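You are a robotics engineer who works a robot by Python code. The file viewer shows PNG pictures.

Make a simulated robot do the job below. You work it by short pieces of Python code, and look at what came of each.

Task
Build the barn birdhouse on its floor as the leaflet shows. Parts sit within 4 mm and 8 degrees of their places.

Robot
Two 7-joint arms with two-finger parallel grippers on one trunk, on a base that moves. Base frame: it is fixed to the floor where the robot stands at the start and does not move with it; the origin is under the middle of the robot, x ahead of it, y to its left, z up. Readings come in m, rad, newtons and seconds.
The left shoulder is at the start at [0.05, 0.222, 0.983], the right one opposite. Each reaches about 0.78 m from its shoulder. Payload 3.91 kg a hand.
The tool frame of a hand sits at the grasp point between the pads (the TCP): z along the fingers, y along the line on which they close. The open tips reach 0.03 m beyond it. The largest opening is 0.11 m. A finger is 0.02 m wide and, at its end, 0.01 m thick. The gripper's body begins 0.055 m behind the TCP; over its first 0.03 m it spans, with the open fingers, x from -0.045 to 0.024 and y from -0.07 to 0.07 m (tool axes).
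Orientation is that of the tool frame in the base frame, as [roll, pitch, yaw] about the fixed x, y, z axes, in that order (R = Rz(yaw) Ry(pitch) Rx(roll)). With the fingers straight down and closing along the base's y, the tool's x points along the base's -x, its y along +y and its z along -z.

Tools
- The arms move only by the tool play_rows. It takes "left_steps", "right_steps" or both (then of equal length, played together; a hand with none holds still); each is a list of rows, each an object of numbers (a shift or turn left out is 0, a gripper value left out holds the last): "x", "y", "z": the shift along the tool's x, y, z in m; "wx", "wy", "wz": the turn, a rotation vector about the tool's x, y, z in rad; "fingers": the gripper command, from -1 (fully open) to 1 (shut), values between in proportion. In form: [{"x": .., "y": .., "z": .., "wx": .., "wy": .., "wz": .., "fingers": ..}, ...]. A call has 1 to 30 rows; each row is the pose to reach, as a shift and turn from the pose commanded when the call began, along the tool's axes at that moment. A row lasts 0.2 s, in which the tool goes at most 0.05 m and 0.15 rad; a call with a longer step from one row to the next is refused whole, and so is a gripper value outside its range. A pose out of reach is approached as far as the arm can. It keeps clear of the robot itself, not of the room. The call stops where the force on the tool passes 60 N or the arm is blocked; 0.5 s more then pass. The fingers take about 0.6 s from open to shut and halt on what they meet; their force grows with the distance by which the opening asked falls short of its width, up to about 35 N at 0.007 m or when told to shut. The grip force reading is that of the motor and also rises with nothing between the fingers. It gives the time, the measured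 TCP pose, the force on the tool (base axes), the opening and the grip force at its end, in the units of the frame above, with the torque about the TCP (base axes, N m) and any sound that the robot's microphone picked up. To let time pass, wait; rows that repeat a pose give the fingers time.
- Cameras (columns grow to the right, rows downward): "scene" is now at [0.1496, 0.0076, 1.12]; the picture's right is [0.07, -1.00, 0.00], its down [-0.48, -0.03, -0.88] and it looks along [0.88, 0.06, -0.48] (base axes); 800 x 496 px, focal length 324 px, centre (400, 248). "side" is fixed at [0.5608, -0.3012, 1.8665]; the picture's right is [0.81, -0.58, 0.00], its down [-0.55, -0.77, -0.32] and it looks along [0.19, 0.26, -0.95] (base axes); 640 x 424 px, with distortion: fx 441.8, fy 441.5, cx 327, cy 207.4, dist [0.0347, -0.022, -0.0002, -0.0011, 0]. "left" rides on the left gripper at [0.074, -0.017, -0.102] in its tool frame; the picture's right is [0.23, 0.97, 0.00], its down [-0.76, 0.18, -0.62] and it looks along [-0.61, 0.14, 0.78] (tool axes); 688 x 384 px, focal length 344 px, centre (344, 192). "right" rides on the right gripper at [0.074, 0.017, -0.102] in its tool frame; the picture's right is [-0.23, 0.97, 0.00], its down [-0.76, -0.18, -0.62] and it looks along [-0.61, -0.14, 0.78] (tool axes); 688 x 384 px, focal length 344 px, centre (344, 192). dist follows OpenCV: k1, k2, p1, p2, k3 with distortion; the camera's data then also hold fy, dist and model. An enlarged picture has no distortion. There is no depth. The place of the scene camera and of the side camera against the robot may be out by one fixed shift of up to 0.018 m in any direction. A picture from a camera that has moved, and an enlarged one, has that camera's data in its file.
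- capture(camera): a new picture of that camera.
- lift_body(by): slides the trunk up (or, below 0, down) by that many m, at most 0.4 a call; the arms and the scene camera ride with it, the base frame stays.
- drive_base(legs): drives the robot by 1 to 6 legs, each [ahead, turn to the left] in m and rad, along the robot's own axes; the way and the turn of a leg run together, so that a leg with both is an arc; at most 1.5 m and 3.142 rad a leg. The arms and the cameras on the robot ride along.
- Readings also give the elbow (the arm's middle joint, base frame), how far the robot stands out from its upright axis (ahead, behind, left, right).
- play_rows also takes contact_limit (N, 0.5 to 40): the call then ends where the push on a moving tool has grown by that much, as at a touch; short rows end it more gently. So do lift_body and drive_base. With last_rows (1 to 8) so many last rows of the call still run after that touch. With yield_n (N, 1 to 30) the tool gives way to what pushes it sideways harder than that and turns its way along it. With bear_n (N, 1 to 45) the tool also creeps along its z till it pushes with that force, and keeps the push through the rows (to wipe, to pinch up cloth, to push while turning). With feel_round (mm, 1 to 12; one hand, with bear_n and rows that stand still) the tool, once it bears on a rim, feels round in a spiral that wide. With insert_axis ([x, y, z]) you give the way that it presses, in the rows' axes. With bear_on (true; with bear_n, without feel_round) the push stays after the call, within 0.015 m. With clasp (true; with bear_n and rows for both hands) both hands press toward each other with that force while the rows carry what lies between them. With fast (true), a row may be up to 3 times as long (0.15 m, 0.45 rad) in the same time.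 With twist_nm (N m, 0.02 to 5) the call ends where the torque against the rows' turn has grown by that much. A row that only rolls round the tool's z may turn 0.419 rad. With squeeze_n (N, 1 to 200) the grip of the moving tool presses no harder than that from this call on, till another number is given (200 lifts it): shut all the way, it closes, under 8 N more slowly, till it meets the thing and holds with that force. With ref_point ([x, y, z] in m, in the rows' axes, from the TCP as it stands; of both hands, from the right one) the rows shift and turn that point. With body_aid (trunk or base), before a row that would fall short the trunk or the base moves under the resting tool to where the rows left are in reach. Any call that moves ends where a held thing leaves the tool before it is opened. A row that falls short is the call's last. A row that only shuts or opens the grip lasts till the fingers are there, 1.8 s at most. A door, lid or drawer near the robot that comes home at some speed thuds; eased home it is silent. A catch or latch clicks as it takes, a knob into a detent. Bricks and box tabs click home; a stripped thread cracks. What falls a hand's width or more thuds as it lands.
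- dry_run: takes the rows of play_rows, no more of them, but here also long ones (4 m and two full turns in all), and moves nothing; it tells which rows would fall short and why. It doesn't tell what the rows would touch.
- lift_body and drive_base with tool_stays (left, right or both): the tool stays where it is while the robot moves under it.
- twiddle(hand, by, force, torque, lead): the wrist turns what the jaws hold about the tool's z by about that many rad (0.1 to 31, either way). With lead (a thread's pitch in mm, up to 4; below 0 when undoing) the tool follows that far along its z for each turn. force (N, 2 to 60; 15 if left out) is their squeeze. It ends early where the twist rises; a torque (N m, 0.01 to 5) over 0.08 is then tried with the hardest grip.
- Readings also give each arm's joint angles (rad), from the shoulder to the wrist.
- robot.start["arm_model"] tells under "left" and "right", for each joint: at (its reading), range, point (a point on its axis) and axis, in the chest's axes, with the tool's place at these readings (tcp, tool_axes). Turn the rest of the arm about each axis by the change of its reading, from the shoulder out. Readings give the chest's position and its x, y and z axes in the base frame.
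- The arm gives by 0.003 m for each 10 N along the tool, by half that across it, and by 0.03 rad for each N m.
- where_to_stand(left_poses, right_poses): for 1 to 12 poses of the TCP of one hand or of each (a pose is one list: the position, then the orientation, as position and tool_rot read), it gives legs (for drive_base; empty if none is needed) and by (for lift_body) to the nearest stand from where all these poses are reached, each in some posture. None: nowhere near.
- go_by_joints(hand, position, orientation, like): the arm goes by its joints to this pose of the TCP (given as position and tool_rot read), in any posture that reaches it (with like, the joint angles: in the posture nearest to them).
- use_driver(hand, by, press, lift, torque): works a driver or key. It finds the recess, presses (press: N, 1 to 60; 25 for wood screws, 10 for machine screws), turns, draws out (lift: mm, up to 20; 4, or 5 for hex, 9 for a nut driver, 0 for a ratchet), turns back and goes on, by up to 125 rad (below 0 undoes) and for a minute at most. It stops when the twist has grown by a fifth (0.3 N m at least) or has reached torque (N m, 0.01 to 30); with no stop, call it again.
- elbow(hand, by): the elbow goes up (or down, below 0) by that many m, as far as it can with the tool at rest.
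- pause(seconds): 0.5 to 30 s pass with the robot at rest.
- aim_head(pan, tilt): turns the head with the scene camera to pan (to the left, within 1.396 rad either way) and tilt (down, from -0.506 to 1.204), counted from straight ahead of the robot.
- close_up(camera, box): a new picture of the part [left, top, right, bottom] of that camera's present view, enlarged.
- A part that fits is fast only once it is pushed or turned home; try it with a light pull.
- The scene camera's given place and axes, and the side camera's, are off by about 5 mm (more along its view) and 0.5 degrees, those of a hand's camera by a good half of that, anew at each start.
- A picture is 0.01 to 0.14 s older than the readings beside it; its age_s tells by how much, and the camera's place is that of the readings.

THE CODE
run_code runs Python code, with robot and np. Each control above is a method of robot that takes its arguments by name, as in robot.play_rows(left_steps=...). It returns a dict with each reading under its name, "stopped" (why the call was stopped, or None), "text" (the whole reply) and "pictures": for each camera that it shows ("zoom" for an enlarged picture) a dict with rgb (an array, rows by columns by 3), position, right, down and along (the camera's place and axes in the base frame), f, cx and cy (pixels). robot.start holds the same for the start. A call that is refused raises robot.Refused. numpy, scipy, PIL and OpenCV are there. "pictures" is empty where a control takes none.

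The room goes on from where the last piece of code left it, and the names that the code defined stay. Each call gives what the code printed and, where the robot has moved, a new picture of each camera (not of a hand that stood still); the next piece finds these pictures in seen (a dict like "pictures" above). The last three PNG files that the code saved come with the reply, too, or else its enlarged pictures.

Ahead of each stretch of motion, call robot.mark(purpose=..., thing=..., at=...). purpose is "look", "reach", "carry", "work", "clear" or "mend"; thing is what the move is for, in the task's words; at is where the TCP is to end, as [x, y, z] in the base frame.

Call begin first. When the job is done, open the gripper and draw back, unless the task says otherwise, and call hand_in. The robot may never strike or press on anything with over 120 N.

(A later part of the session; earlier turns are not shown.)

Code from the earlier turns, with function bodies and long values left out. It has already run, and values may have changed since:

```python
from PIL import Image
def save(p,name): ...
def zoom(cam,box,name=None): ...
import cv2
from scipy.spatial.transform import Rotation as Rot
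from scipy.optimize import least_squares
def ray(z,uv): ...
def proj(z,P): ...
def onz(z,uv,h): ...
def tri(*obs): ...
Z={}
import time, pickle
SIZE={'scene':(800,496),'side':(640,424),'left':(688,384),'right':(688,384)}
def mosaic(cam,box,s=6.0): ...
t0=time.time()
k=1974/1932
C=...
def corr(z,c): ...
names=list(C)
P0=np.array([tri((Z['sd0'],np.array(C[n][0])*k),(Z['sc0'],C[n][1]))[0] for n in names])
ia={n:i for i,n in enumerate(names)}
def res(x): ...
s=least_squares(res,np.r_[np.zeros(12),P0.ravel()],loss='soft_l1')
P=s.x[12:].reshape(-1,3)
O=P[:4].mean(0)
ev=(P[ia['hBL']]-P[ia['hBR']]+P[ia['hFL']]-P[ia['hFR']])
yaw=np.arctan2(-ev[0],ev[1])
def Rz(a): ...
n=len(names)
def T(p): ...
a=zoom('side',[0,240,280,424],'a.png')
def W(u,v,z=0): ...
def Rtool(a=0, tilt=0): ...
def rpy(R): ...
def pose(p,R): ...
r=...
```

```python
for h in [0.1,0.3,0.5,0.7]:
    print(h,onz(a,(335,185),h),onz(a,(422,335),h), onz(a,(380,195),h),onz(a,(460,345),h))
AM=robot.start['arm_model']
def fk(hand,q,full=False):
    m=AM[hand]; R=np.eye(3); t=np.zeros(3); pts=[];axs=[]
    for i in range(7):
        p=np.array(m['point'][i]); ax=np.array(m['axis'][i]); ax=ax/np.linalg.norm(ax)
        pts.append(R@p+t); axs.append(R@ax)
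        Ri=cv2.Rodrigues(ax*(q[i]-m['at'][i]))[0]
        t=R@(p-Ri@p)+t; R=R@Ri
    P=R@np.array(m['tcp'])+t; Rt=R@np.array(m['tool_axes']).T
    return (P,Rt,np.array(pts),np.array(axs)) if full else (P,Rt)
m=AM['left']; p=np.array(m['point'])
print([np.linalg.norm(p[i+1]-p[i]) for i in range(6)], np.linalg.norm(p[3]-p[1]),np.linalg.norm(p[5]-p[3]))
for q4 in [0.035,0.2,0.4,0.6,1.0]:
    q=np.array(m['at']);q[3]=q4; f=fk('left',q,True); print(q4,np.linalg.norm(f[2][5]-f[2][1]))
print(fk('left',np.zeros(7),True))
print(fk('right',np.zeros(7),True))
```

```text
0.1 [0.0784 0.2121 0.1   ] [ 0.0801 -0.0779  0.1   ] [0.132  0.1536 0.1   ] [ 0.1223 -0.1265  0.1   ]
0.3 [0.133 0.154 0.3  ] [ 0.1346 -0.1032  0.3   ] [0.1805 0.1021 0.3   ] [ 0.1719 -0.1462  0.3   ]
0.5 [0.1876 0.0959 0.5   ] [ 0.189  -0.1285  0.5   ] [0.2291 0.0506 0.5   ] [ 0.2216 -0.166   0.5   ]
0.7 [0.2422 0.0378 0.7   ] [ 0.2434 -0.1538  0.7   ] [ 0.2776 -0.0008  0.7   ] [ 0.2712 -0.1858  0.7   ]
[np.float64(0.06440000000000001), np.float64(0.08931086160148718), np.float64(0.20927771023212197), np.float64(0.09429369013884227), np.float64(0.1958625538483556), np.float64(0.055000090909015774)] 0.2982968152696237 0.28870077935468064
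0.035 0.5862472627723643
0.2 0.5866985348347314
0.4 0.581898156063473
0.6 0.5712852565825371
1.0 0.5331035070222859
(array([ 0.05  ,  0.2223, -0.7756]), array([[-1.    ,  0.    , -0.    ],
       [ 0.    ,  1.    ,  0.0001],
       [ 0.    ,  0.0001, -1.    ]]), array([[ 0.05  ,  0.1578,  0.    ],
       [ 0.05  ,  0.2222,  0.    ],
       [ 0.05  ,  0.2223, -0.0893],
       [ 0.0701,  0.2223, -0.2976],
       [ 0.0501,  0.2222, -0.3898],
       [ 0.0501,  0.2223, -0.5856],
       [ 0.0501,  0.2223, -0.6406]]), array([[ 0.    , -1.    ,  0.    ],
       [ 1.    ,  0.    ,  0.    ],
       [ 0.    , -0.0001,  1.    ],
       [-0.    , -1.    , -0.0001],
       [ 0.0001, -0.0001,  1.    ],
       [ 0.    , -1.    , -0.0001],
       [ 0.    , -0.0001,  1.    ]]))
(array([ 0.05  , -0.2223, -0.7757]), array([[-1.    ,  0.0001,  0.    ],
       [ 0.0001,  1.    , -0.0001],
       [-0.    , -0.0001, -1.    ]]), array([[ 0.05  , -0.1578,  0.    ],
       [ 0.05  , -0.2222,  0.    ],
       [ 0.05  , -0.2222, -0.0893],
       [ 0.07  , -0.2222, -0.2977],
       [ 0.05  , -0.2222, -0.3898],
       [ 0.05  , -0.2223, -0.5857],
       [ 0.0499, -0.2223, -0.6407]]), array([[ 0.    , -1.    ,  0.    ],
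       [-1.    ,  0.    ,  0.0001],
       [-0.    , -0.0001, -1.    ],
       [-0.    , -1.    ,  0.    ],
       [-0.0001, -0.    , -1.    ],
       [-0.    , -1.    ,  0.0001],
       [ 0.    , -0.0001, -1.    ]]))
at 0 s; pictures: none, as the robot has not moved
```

```python
def ik(hand,P,R,q0,it=60,wq=0.0):
    lo,hi=np.array(AM[hand]['range']).T; q=np.array(q0,float)
    for _ in range(it):
        p,Rt,pts,axs=fk(hand,q,True)
        U,_,V=np.linalg.svd(R@Rt.T)
        e=np.r_[P-p,0.3*cv2.Rodrigues(U@V)[0].ravel()]
        if np.linalg.norm(e)<1e-5: break
        J=np.r_[np.cross(axs,p-pts).T,0.3*axs.T]
        w=np.ones(7)
        for _ in range(3):
            dq=w*(J.T@np.linalg.solve((J*w)@J.T+1e-5*np.eye(6),e))
            bad=((q<=lo+1e-6)&(dq<0))|((q>=hi-1e-6)&(dq>0))
            if not bad.any(): break
            w[bad]=0
        dq*=min(1,0.3/(np.abs(dq).max()+1e-12)); q=np.clip(q+dq,lo,hi)
    return q,np.linalg.norm(e)
def chest_of(u,v,head,zc):
    p=W(u,v); return np.array([p[0],p[1],zc]),Rz(yaw+np.radians(head))
def simpath(hand,chest,wps,q0,verbose=True):
    c,Rc=chest; q=np.array(q0); P,R=fk(hand,q); P=c+Rc@P; R=Rc@R; out=[]
    for nm,P2,R2 in wps:
        U,_,V=np.linalg.svd(R); R=U@V
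        rv=Rot.from_matrix(R2@R.T).as_rotvec(); n=int(max(np.linalg.norm(P2-P)/0.04,np.linalg.norm(rv)/0.15))+1
        worst=0
        for i in range(1,n+1):
            q,e=ik(hand,Rc.T@(P+(P2-P)*i/n-c),Rc.T@Rot.from_rotvec(rv*i/n).as_matrix()@R,q); worst=max(worst,e)
        P,R=P2,R2; out.append((nm,q,e,worst))
        if verbose: print(nm.ljust(10),np.round(q,2),'err %.4f %.4f'%(e,worst),'elbow',T(c+Rc@fk(hand,q,True)[2][3]))
    return out
for zc in [1.08,1.15]:
    ch=chest_of(-420,0,0,zc); print('zc',zc)
    simpath('right',ch,[('post1',W(110,-100,102),Rtool(-90)),('FL',W(-50,75,102),Rtool(-90)),('post2',W(110,-150,102),Rtool(-90)),('FR',W(-50,-75,102),Rtool(0)),
      ('post3',W(110,-200,102),Rtool(-90)),('BL',W(50,75,102),Rtool(-180)),('post4',W(110,-250,102),Rtool(-90)),('x',W(110,-250,152),Rtool(-180)),('BR',W(50,-75,102),Rtool(-270)),
      ('x',W(0,-150,152),Rtool(-180)),('short',W(-65,-232,35),Rtool(-90)),('sL',W(0,75,135),Rtool(0))],AM['right']['at'])
    simpath('left',ch,[('door',W(-65,232,35),Rtool(90)),('F',W(-50,0,140),Rtool(90)),('gable',W(130,225,45),Rtool(90)),('gR',W(0,-75,140),Rtool(0)),('beam',W(190,218,30),Rtool(90)),('beamup',W(0,0,200),Rtool(90))],AM['left']['at'])
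```

```text
zc 1.08
post1      [ 1.76  0.34 -1.92  1.27 -1.31  1.36 -0.7 ] err 0.0000 0.0000 elbow [ -86.9 -303.6  347.7]
FL         [ 1.83 -0.01 -1.86  1.6  -1.31  1.28 -0.04] err 0.0000 0.0000 elbow [ -80.6 -201.3  369.7]
post2      [ 1.78  0.47 -1.94  1.33 -1.32  1.35 -0.77] err 0.0000 0.0000 elbow [-100.1 -339.4  349.4]
FR         [ 1.81  0.51 -1.87  1.99 -1.44  1.33 -1.7 ] err 0.0000 0.0000 elbow [-107.  -349.9  359.3]
post3      [ 1.79  0.58 -1.95  1.36 -1.33  1.36 -0.85] err 0.0000 0.0000 elbow [-115.8 -370.7  348.6]
BL         [ 1.81 -0.11 -1.98  1.14 -1.16  1.3   1.14] err 0.0000 0.0000 elbow [ -82.6 -171.7  362.2]
post4      [ 1.8   0.69 -1.97  1.36 -1.34  1.36 -0.96] err 0.0000 0.0000 elbow [-132.5 -396.7  346.6]
x          [ 1.94  0.66 -2.05  1.35 -1.23  1.41  0.58] err 0.0000 0.0000 elbow [-138.3 -391.9  381. ]
BR         [ 1.98  0.3  -2.17  1.56 -1.13  1.14  2.61] err 0.0000 0.0000 elbow [-100.  -294.8  404.3]
x          [ 2.05  0.66 -2.03  1.87 -1.25  1.33  1.09] err 0.0000 0.0000 elbow [-147.1 -390.2  405.5]
short      [ 1.86  0.99 -2.19  2.15 -1.65  1.17 -0.45] err 0.0000 0.0000 elbow [-196.8 -461.9  339.4]
sL         [ 1.81 -0.01 -1.78  1.39 -1.3   1.41 -1.79] err 0.0000 0.0000 elbow [ -79.9 -199.5  365.7]
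door       [ 1.41  1.08 -1.66  2.15 -1.77  1.42 -0.48] err 0.0000 0.0000 elbow [-213.8  474.8  272.7]
F          [ 1.6   0.28 -1.5   1.82 -1.52  1.64 -0.03] err 0.0000 0.0000 elbow [-78.9 286.6 310. ]
gable      [ 1.45  0.6  -1.58  1.21 -1.64  1.46 -0.96] err 0.0000 0.0000 elbow [-115.2  373.9  268. ]
gR         [ 1.61  0.01 -1.52  1.39 -1.54  1.63 -1.76] err 0.0000 0.0000 elbow [-72.5 203.9 312.7]
beam       [ 1.43  0.33 -1.57  0.68 -1.62  1.44 -1.22] err 0.0000 0.0000 elbow [-84.5 298.4 259.3]
beamup     [ 1.71  0.24 -1.44  1.58 -1.44  1.73 -0.21] err 0.0000 0.0000 elbow [-79.2 273.6 342.3]
zc 1.15
post1      [ 1.63  0.32 -1.95  1.23 -1.39  1.25 -0.7 ] err 0.0000 0.0000 elbow [ -81.5 -297.6  379.1]
FL         [ 1.67 -0.03 -1.93  1.56 -1.46  1.21 -0.01] err 0.0000 0.0000 elbow [ -73.8 -194.7  392.1]
post2      [ 1.65  0.44 -1.97  1.29 -1.39  1.24 -0.77] err 0.0000 0.0000 elbow [ -93.4 -333.2  383.4]
FR         [ 1.7   0.46 -1.99  1.95 -1.59  1.19 -1.67] err 0.0000 0.0000 elbow [ -97.  -339.1  398.7]
post3      [ 1.66  0.56 -1.99  1.32 -1.4   1.23 -0.85] err 0.0000 0.0000 elbow [-108.2 -364.5  385.1]
BL         [ 1.65 -0.12 -2.    1.1  -1.29  1.23  1.16] err 0.0000 0.0000 elbow [ -77.1 -167.2  384.4]
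post4      [ 1.67  0.66 -2.    1.32 -1.4   1.23 -0.96] err 0.0000 0.0000 elbow [-124.2 -390.7  385.2]
x          [ 1.81  0.66 -2.07  1.35 -1.3   1.28  0.6 ] err 0.0000 0.0000 elbow [-129.4 -391.7  419. ]
BR         [ 1.81  0.29 -2.17  1.52 -1.28  1.06  2.66] err 0.0000 0.0000 elbow [ -85.4 -291.7  426.6]
x          [ 1.92  0.63 -2.11  1.88 -1.39  1.19  1.13] err 0.0000 0.0000 elbow [-131.7 -384.9  446. ]
short      [ 1.75  0.88 -2.34  2.05 -1.78  0.96 -0.38] err 0.0000 0.0000 elbow [-169.8 -442.2  392.7]
sL         [ 1.72 -0.04 -1.91  1.38 -1.35  1.26 -1.78] err 0.0000 0.0000 elbow [ -75.7 -191.   407.9]
door       [ 1.25  1.03 -1.72  2.05 -1.92  1.28 -0.48] err 0.0000 0.0000 elbow [-208.5  466.5  313.3]
F          [ 1.43  0.29 -1.55  1.82 -1.71  1.58 -0.04] err 0.0000 0.0000 elbow [-81.8 287.  328.9]
gable      [ 1.31  0.55 -1.58  1.12 -1.71  1.34 -0.99] err 0.0000 0.0000 elbow [-115.2  361.7  302.3]
gR         [ 1.48  0.01 -1.59  1.38 -1.66  1.53 -1.76] err 0.0000 0.0000 elbow [-73.5 203.9 342.9]
beam       [ 1.3   0.21 -1.55  0.45 -1.66  1.32 -1.33] err 0.0000 0.0000 elbow [-85.3 266.  292.8]
beamup     [ 1.55  0.25 -1.49  1.62 -1.58  1.65 -0.2 ] err 0.0000 0.0000 elbow [-76.9 277.4 367.2]
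at 0 s; pictures: none, as the robot has not moved
```

```python
def arcs(legs,x=0,y=0,h=0):
    for s_,t_ in legs:
        c=s_*np.sinc(t_/2/np.pi); x+=c*np.cos(h+t_/2); y+=c*np.sin(h+t_/2); h+=t_
    return np.array([x,y,h])
tg=W(-425,0)
s2=least_squares(lambda p:arcs([[0.09,p[0]],[p[1],yaw-p[0]]])[:2]-tg[:2],[-0.5,0.25]).x
legs=[[0.09,float(s2[0])],[float(s2[1]),float(yaw-s2[0])]]; print(legs,tg)
robot.mark(purpose="reach",thing="birdhouse kit on the table",at=[float(x) for x in W(-105,-122,420)])
r=robot.lift_body(by=0.10)
r=robot.drive_base(legs=legs); print(r['text'])
r=robot.aim_head(pan=0.0,tilt=0.87); print(r['text']); last=r
```

```text
[[0.09, -0.6892742537135976], [0.27840187178245146, 0.9021074795971281]] [ 0.3445 -0.0933  0.7798]
t: 6.5
left_position: [0.6826, 0.1298, 1.1128]
left_tool_rot: [3.141, 0.0, -2.934]
left_force: [1.0, 0.1, 0.3]
left_ft_torque: [0.02, -0.01, 0.02]
left_finger_gap: 0.11
left_finger_force: 0.0
left_joint angles: [1.916, 0.663, -1.25, 1.787, -1.154, 2.011, -1.876]
left_elbow: [0.5421, 0.344, 1.1717]
right_position: [0.6833, -0.1494, 1.199]
right_tool_rot: [-3.141, 0.0, -2.936]
right_force: [0.1, 0.3, -0.4]
right_ft_torque: [-0.03, 0.02, 0.01]
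right_finger_gap: 0.1097
right_finger_force: 0.1
right_joint angles: [2.278, 0.574, -1.379, 1.684, -0.85, 2.011, -1.803]
right_elbow: [0.6639, -0.406, 1.2564]
trunk travel left (down, up): [-0.325, 0.157]
robot x, y, heading: [0.346, -0.0965, 0.205]
stands out: [0.42, 0.293, 0.458, 0.432]
chest position: [0.3467, -0.094, 1.0835]
chest axes: [[0.9788, 0.2049, -0.0002], [-0.2049, 0.9788, -0.0001], [0.0002, 0.0001, 1.0]]
head pan, tilt: [0.07, 0.499]
t: 7.8
left_position: [0.6827, 0.1298, 1.1129]
left_tool_rot: [3.141, 0.0, -2.934]
left_force: [0.3, -0.1, 0.0]
left_ft_torque: [-0.01, 0.01, 0.01]
left_finger_gap: 0.11
left_finger_force: 0.1
left_joint angles: [1.916, 0.663, -1.25, 1.787, -1.154, 2.011, -1.876]
left_elbow: [0.5421, 0.344, 1.1717]
right_position: [0.6834, -0.1494, 1.1992]
right_tool_rot: [-3.141, 0.0, -2.936]
right_force: [0.0, -0.1, 0.6]
right_ft_torque: [0.0, -0.02, 0.03]
right_finger_gap: 0.1097
right_finger_force: 0.0
right_joint angles: [2.278, 0.574, -1.379, 1.684, -0.85, 2.012, -1.803]
right_elbow: [0.6639, -0.406, 1.2564]
trunk travel left (down, up): [-0.325, 0.157]
robot x, y, heading: [0.3463, -0.0964, 0.205]
stands out: [0.42, 0.293, 0.458, 0.432]
chest position: [0.3468, -0.094, 1.0835]
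chest axes: [[0.9787, 0.2052, 0.0], [-0.2052, 0.9787, 0.0], [0.0, 0.0, 1.0]]
head pan, tilt: [0.0, 0.869]
at 8 s; pictures: scene, right, left, side
```

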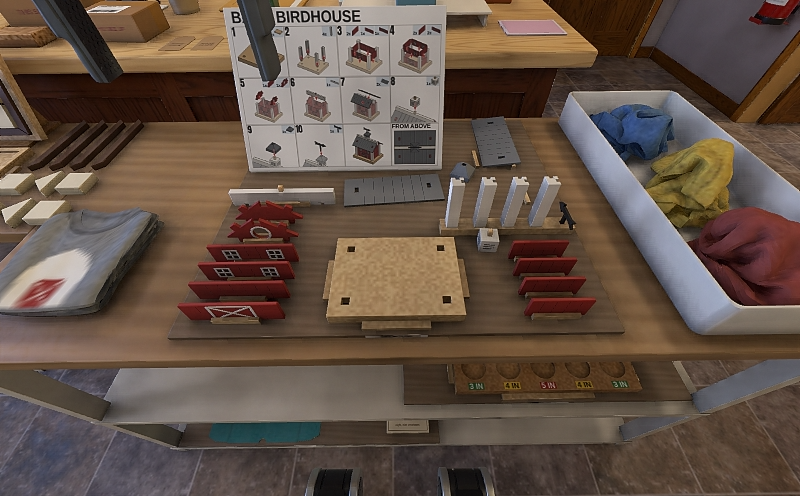

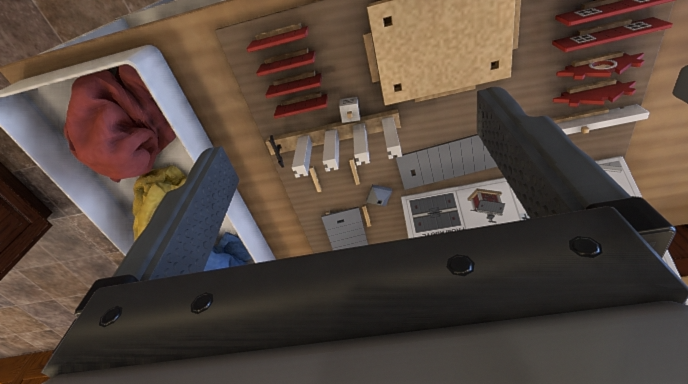

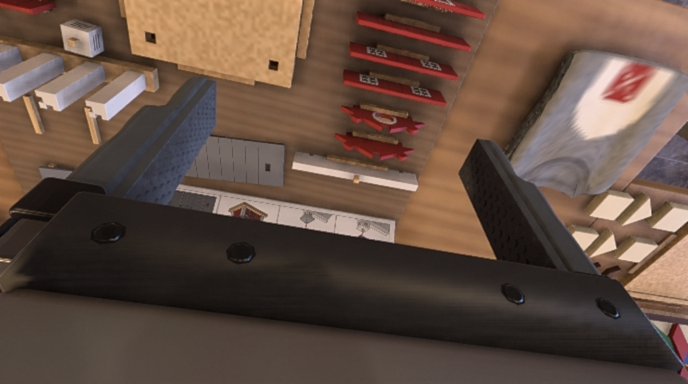

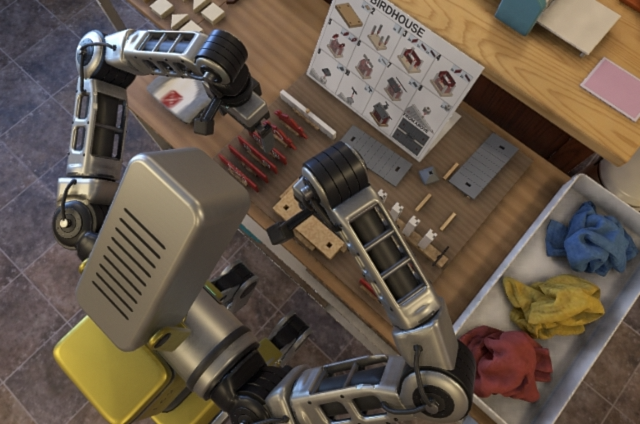

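```python
Z['sc1']=mosaic('scene',[160,105,630,345]); Z['leaf']=mosaic('scene',[225,0,450,175])
Z['r0']=mosaic('right',[235,0,680,250]); Z['l0']=mosaic('left',[0,0,490,210])
Z['r0']['tcp']=(np.array(last['right_position']),Rot.from_euler('xyz',last['right_tool_rot']).as_matrix())
Z['l0']['tcp']=(np.array(last['left_position']),Rot.from_euler('xyz',last['left_tool_rot']).as_matrix())
for k_ in ['sc1','leaf','r0','l0']: print(k_,Z[k_]['rgb'].shape,{k:v for k,v in Z[k_].items() if k!='rgb'})
save(Z['leaf'],'leaf.png')
Image.fromarray(Z['sc1']['rgb'][:,:1500]).save('a.png'); Image.fromarray(Z['sc1']['rgb'][:,1400:]).save('b.png')
```

```text
sc1 (1439, 2819, 3) {'position': array([ 0.4758, -0.0676,  1.1825]), 'right': array([ 0.2058, -0.9786,  0.    ]), 'down': array([-0.7479, -0.1573, -0.6449]), 'along': array([ 0.6311,  0.1327, -0.7643]), 'f': 1943.8000000000002, 'cx': 1439.625937548228, 'cy': 857.6558773599465, 'cam': 'scene'}
leaf (1049, 1350, 3) {'position': array([ 0.4758, -0.0676,  1.1825]), 'right': array([ 0.2058, -0.9786,  0.    ]), 'down': array([-0.7479, -0.1573, -0.6449]), 'along': array([ 0.6311,  0.1327, -0.7643]), 'f': 1944.3, 'cx': 1050.0160193425586, 'cy': 1487.706065126807, 'cam': 'scene'}
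r0 (1499, 2669, 3) {'position': array([ 0.6086, -0.1479,  1.3025]), 'right': array([ 0.023 ,  0.9997, -0.0019]), 'down': array([ 0.7825, -0.0169,  0.6224]), 'along': array([ 0.6222, -0.0158, -0.7827]), 'f': 2062.14, 'cx': 653.8761006838351, 'cy': 1151.8340549978175, 'cam': 'right', 'tcp': (array([ 0.6834, -0.1494,  1.1992]), array([[-0.9789, -0.2041,  0.0001],
       [-0.2041,  0.9789, -0.0006],
       [-0.    , -0.0006, -1.    ]]))}
l0 (1259, 2939, 3) {'position': array([0.6156, 0.0972, 1.2166]), 'right': array([-0.4233,  0.906 , -0.0002]), 'down': array([0.708 , 0.3309, 0.624 ]), 'along': array([ 0.5653,  0.2639, -0.7815]), 'f': 2062.0200000000004, 'cx': 2063.5200872981236, 'cy': 1151.767027498909, 'cam': 'left', 'tcp': (array([0.6827, 0.1298, 1.1129]), array([[-0.9785, -0.2061, -0.0001],
       [-0.2061,  0.9785,  0.0006],
       [ 0.    ,  0.0006, -1.    ]]))}
at 8 s; pictures: leaf.png, a.png, b.png
```

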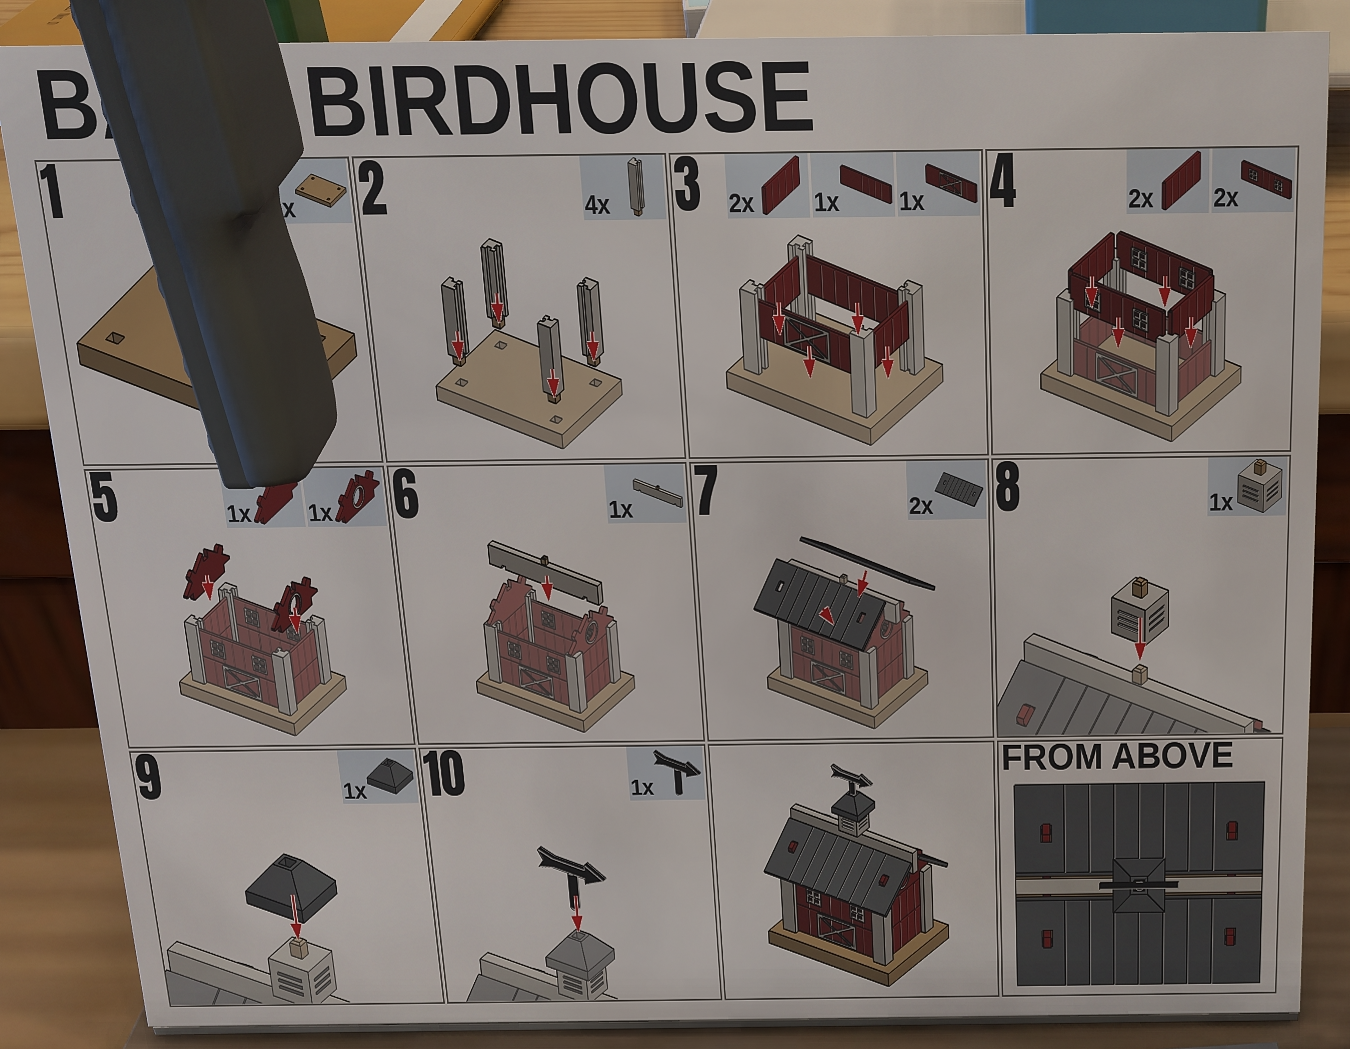

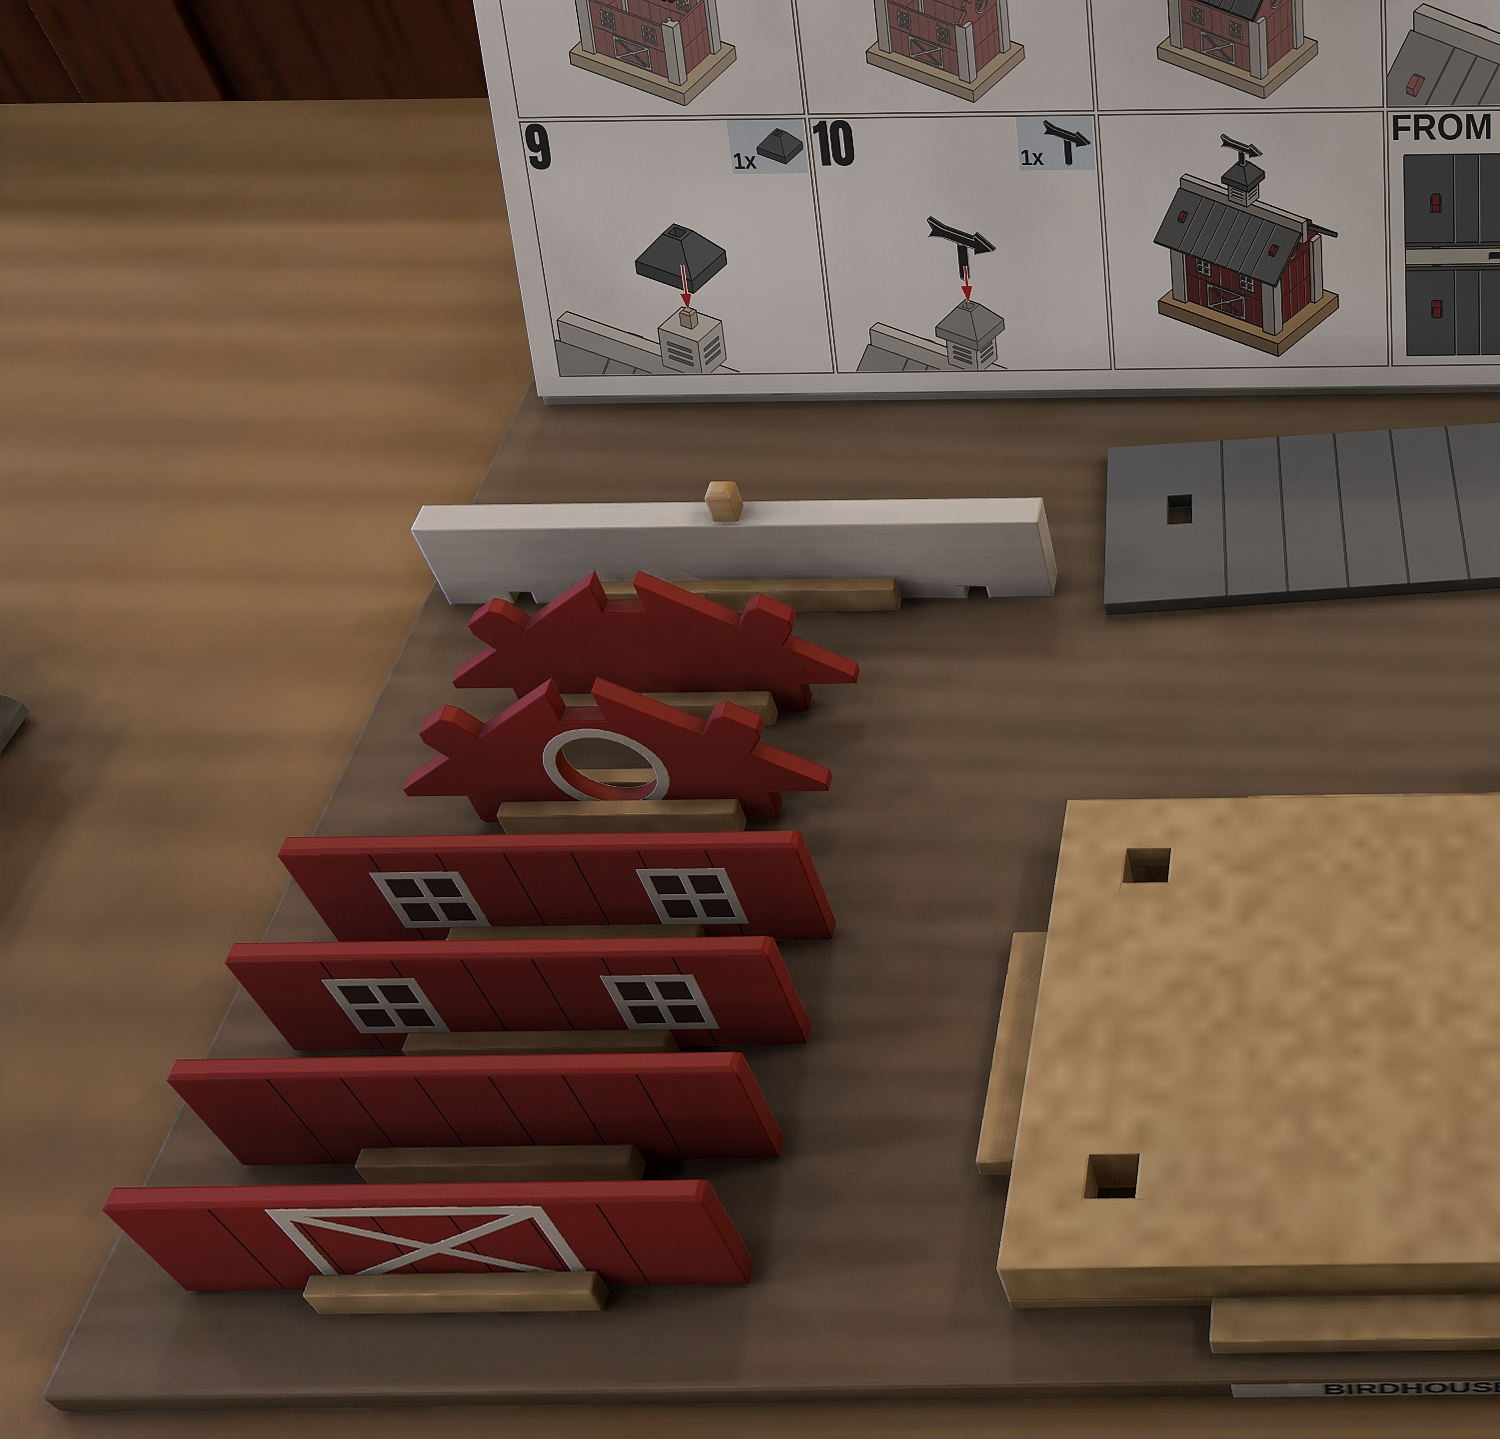

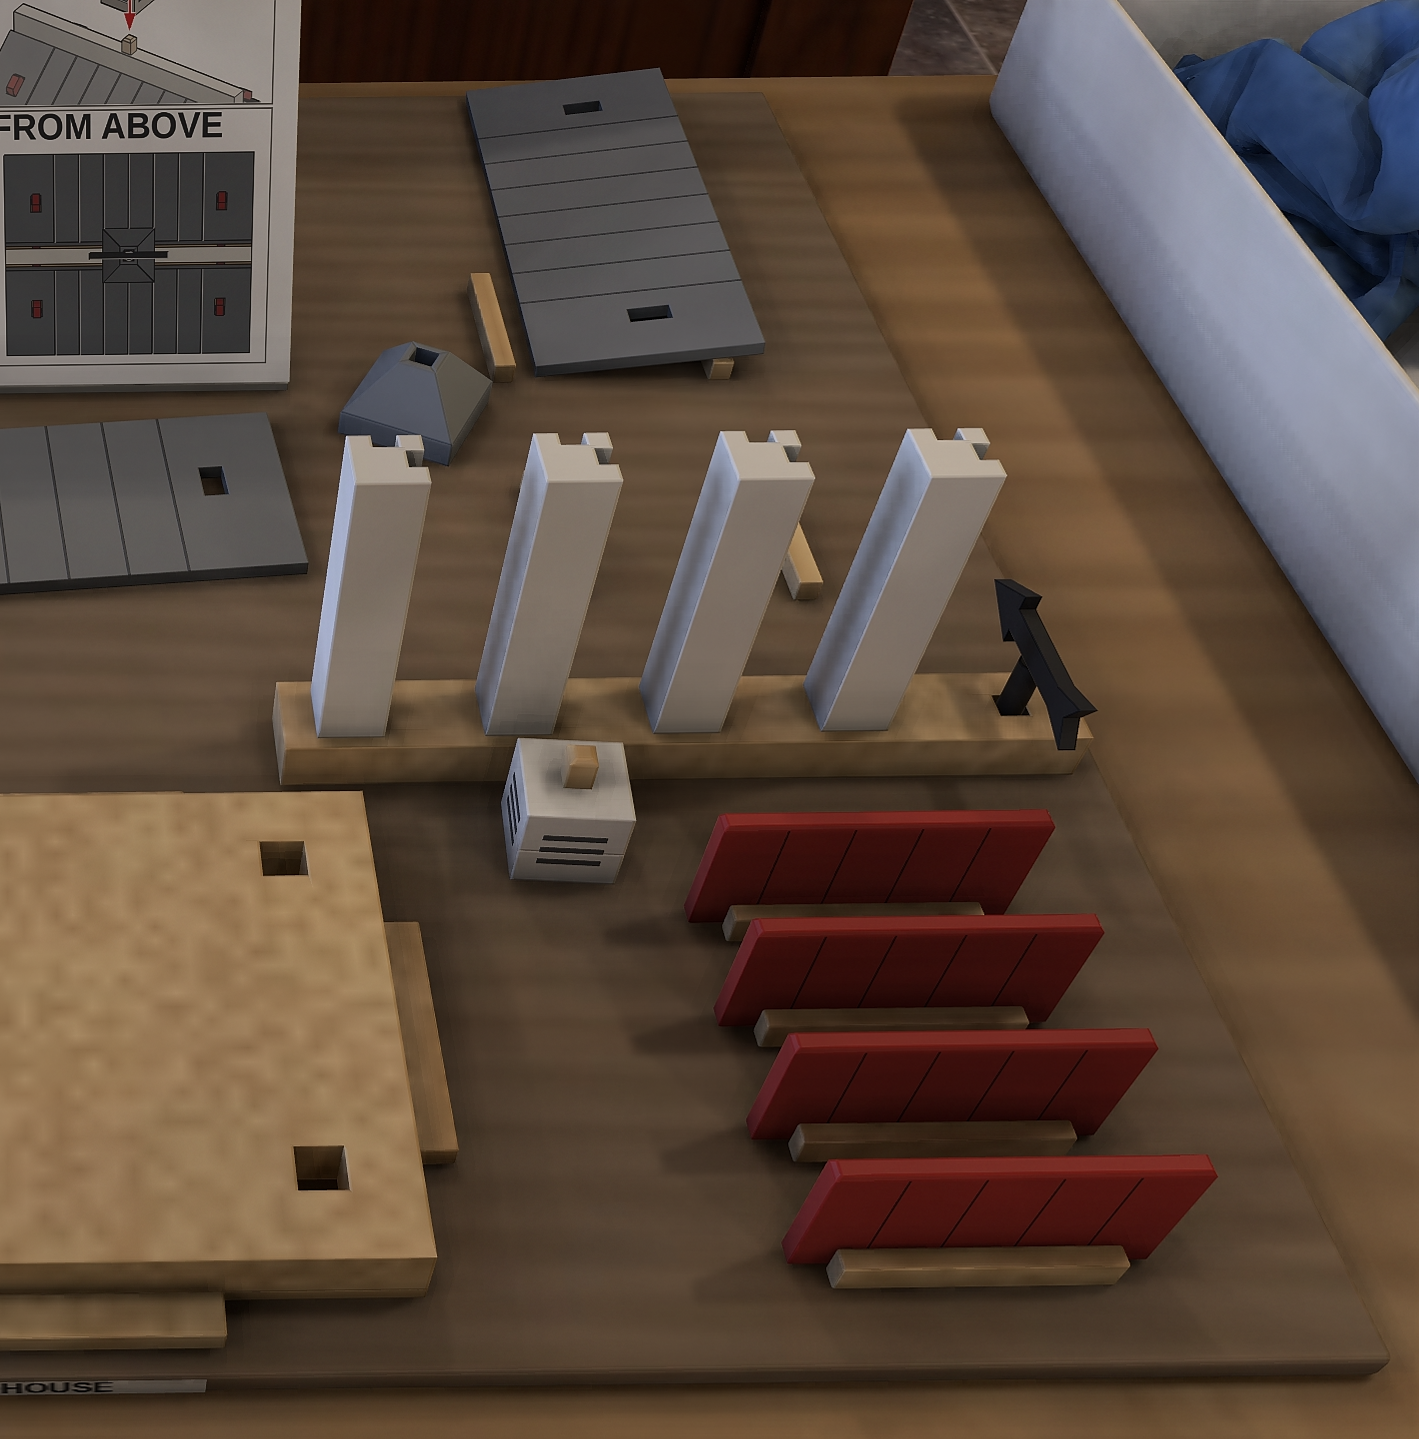

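```python
Z['sc0']['cam']='scene';Z['sd0']['cam']='side'
def pnp(z,pts,uv,sig=1.0):
    f=lambda c:np.r_[(proj(corr(z,c),pts)-uv).ravel()/sig,c[:3]/0.008,c[3:]/0.008]
    s=least_squares(f,np.zeros(6),loss='soft_l1'); return s.x,f(s.x)[:-6].reshape(-1,2)*sig
cl={'hBL':(1147,866),'hFL':(1112,1176),'hBR':(1683,858.5),'hFR':(1721,1168),'cBL':(1067,800),'cFL':(997,1269),'cFR':(1837,1257),'cBR':(1763,791),
'beamL':(412,531),'beamR':(1038,523),'paBL':(1108,448),'paFL':(1105,604),'paFR':(1707,563),'paBR':(1668,413),'pbFarL':(1866,94),'pbFarR':(2059,68),'matFL':(43,1395),'matFR':(2789,1357),
'p1':(1755,484),'p2':(1944,482),'p3':(2134,480),'p4':(2324,478),'leafBR':(1689,382),'leafBL':(538,395)}
c1,r_=pnp(Z['sc1'],np.array([P[ia[n]] for n in cl]),np.array(list(cl.values())));print(c1);print(dict(zip(cl,np.round(r_,1).tolist())))
sc1=corr(Z['sc1'],c1)
def onplane(z,uv,axis,val):
    o,d=ray(z,uv); ok=(o-O)@Rz(yaw)*1000; dk=d@Rz(yaw); return ok+dk*(val-ok[axis])/dk[axis]
f1=lambda uv,ax,val:np.round(onplane(sc1,uv,ax,val),1)
print('hole',[f1(p_,2,0) for p_ in [(1089,1154),(1139,1154),(1137,1198),(1084,1198)]])
print('post top',[f1(p_,2,92) for p_ in [(2324,478),(2406,476),(2399,460),(2377,461),(2371,445),(2390,443),(2383,428),(2356,429),(2361,439),(2332,440),(2329,429),(2307,430)]])
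print('post foot',[f1(p_,0,99.5) for p_ in [(1718,737),(1785,736),(2219,731),(2287,730)]])
print('door bottom',[f1(p_,2,-21) for p_ in [(186,1290),(749,1283)]],'top',[f1(p_,2,21) for p_ in [(103,1208),(112,1189),(706,1180),(701,1200)]])
print('long bottoms',[f1(p_,2,-21) for p_ in [(244,1165),(781,1157),(296,1050),(809,1043),(833,938)]])
print('short bottoms',[f1(p_,2,-21) for p_ in [(2187,1264),(2546,1258),(2152,1139),(2492,1134),(2119,1026),(2089,922)]])
print('short top',[f1(p_,2,21) for p_ in [(2236,1176),(2231,1159),(2607,1155),(2616,1175)]])
print('gable bottom',[f1(p_,2,-21) for p_ in [(486,821),(778,819),(806,711)]])
print('beam bottom',[f1(p_,2,-21) for p_ in [(449,604),(1053,596),(964,597),(990,596),(512,603),(539,602)]])
Image.fromarray(Z['sc1']['rgb'][460:840,380:1080]).resize((1750,950),Image.BICUBIC).save('a.png')
Image.fromarray(Z['r0']['rgb'][:,:1500]).save('b.png')
Image.fromarray(Z['l0']['rgb'][:,1400:]).save('c.png')
```

```text
[ 0.0026 -0.0002 -0.0141  0.0035 -0.0004  0.0076]
{'hBL': [-0.6, -1.4], 'hFL': [-0.5, -0.3], 'hBR': [-0.1, -0.4], 'hFR': [-0.4, 0.4], 'cBL': [0.8, 0.7], 'cFL': [-0.2, 0.7], 'cFR': [-1.5, 0.1], 'cBR': [-0.3, 1.8], 'beamL': [-0.8, -2.0], 'beamR': [0.1, -2.8], 'paBL': [0.5, 0.3], 'paFL': [-0.6, 1.7], 'paFR': [0.2, 0.7], 'paBR': [-2.0, 0.9], 'pbFarL': [-0.7, -2.9], 'pbFarR': [0.1, 1.8], 'matFL': [1.4, 0.3], 'matFR': [-6.2, 0.3], 'p1': [2.2, 0.2], 'p2': [3.5, -1.5], 'p3': [4.5, -2.9], 'p4': [4.9, -4.0], 'leafBR': [-2.3, 0.1], 'leafBL': [1.2, 1.7]}
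hole [array([-43.7,  80.9,   0. ]), array([-43.8,  68.5,   0. ]), array([-56.3,  67.9,   0. ]), array([-56.1,  80.8,   0. ])]
post top [array([  98.7, -237.3,   92. ]), array([  99.1, -258.7,   92. ]), array([ 105.7, -259.1,   92. ]), array([ 105.4, -253.2,   92. ]), array([ 112.1, -253.8,   92. ]), array([ 112.8, -259. ,   92. ]), array([ 119.2, -259.3,   92. ]), array([ 118.9, -252. ,   92. ]), array([ 114.6, -252. ,   92. ]), array([ 114.4, -244.2,   92. ]), array([ 119. , -244.8,   92. ]), array([ 118.7, -238.9,   92. ])]
post foot [array([ 99.5, -90. ,  -3.1]), array([  99.5, -109.9,   -3. ]), array([  99.5, -238.8,   -3. ]), array([  99.5, -259. ,   -2.9])]
door bottom [array([-66.6, 305. , -21. ]), array([-66.6, 165.7, -21. ])] top [array([-67.9, 302.8,  21. ]), array([-62.9, 302.8,  21. ]), array([-62.5, 165. ,  21. ]), array([-67.8, 165. ,  21. ])]
long bottoms [array([-30.8, 304.5, -21. ]), array([-30.4, 165.3, -21. ]), array([  5.3, 304.4, -21. ]), array([  5.6, 165.2, -21. ]), array([ 41.8, 165.6, -21. ])]
short bottoms [array([ -66.4, -191.3,  -21. ]), array([ -65.9, -280.8,  -21. ]), array([ -30.1, -191.6,  -21. ]), array([ -29.8, -280.5,  -21. ]), array([   6. , -191.5,  -21. ]), array([  42.2, -191.6,  -21. ])]
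short top [array([ -66.4, -190.5,   21. ]), array([ -61.9, -190.6,   21. ]), array([ -62. , -278.6,   21. ]), array([ -67.4, -278.5,   21. ])]
gable bottom [array([ 87.9, 278.1, -21. ]), array([ 87.3, 190.7, -21. ]), array([132.6, 191.4, -21. ])]
beam bottom [array([184.4, 319.9, -21. ]), array([185., 120., -21.]), array([185. , 149.5, -21. ]), array([185.3, 140.9, -21. ]), array([184.5, 299.1, -21. ]), array([184.9, 290.3, -21. ])]
at 8 s; pictures: a.png, b.png, c.png
```

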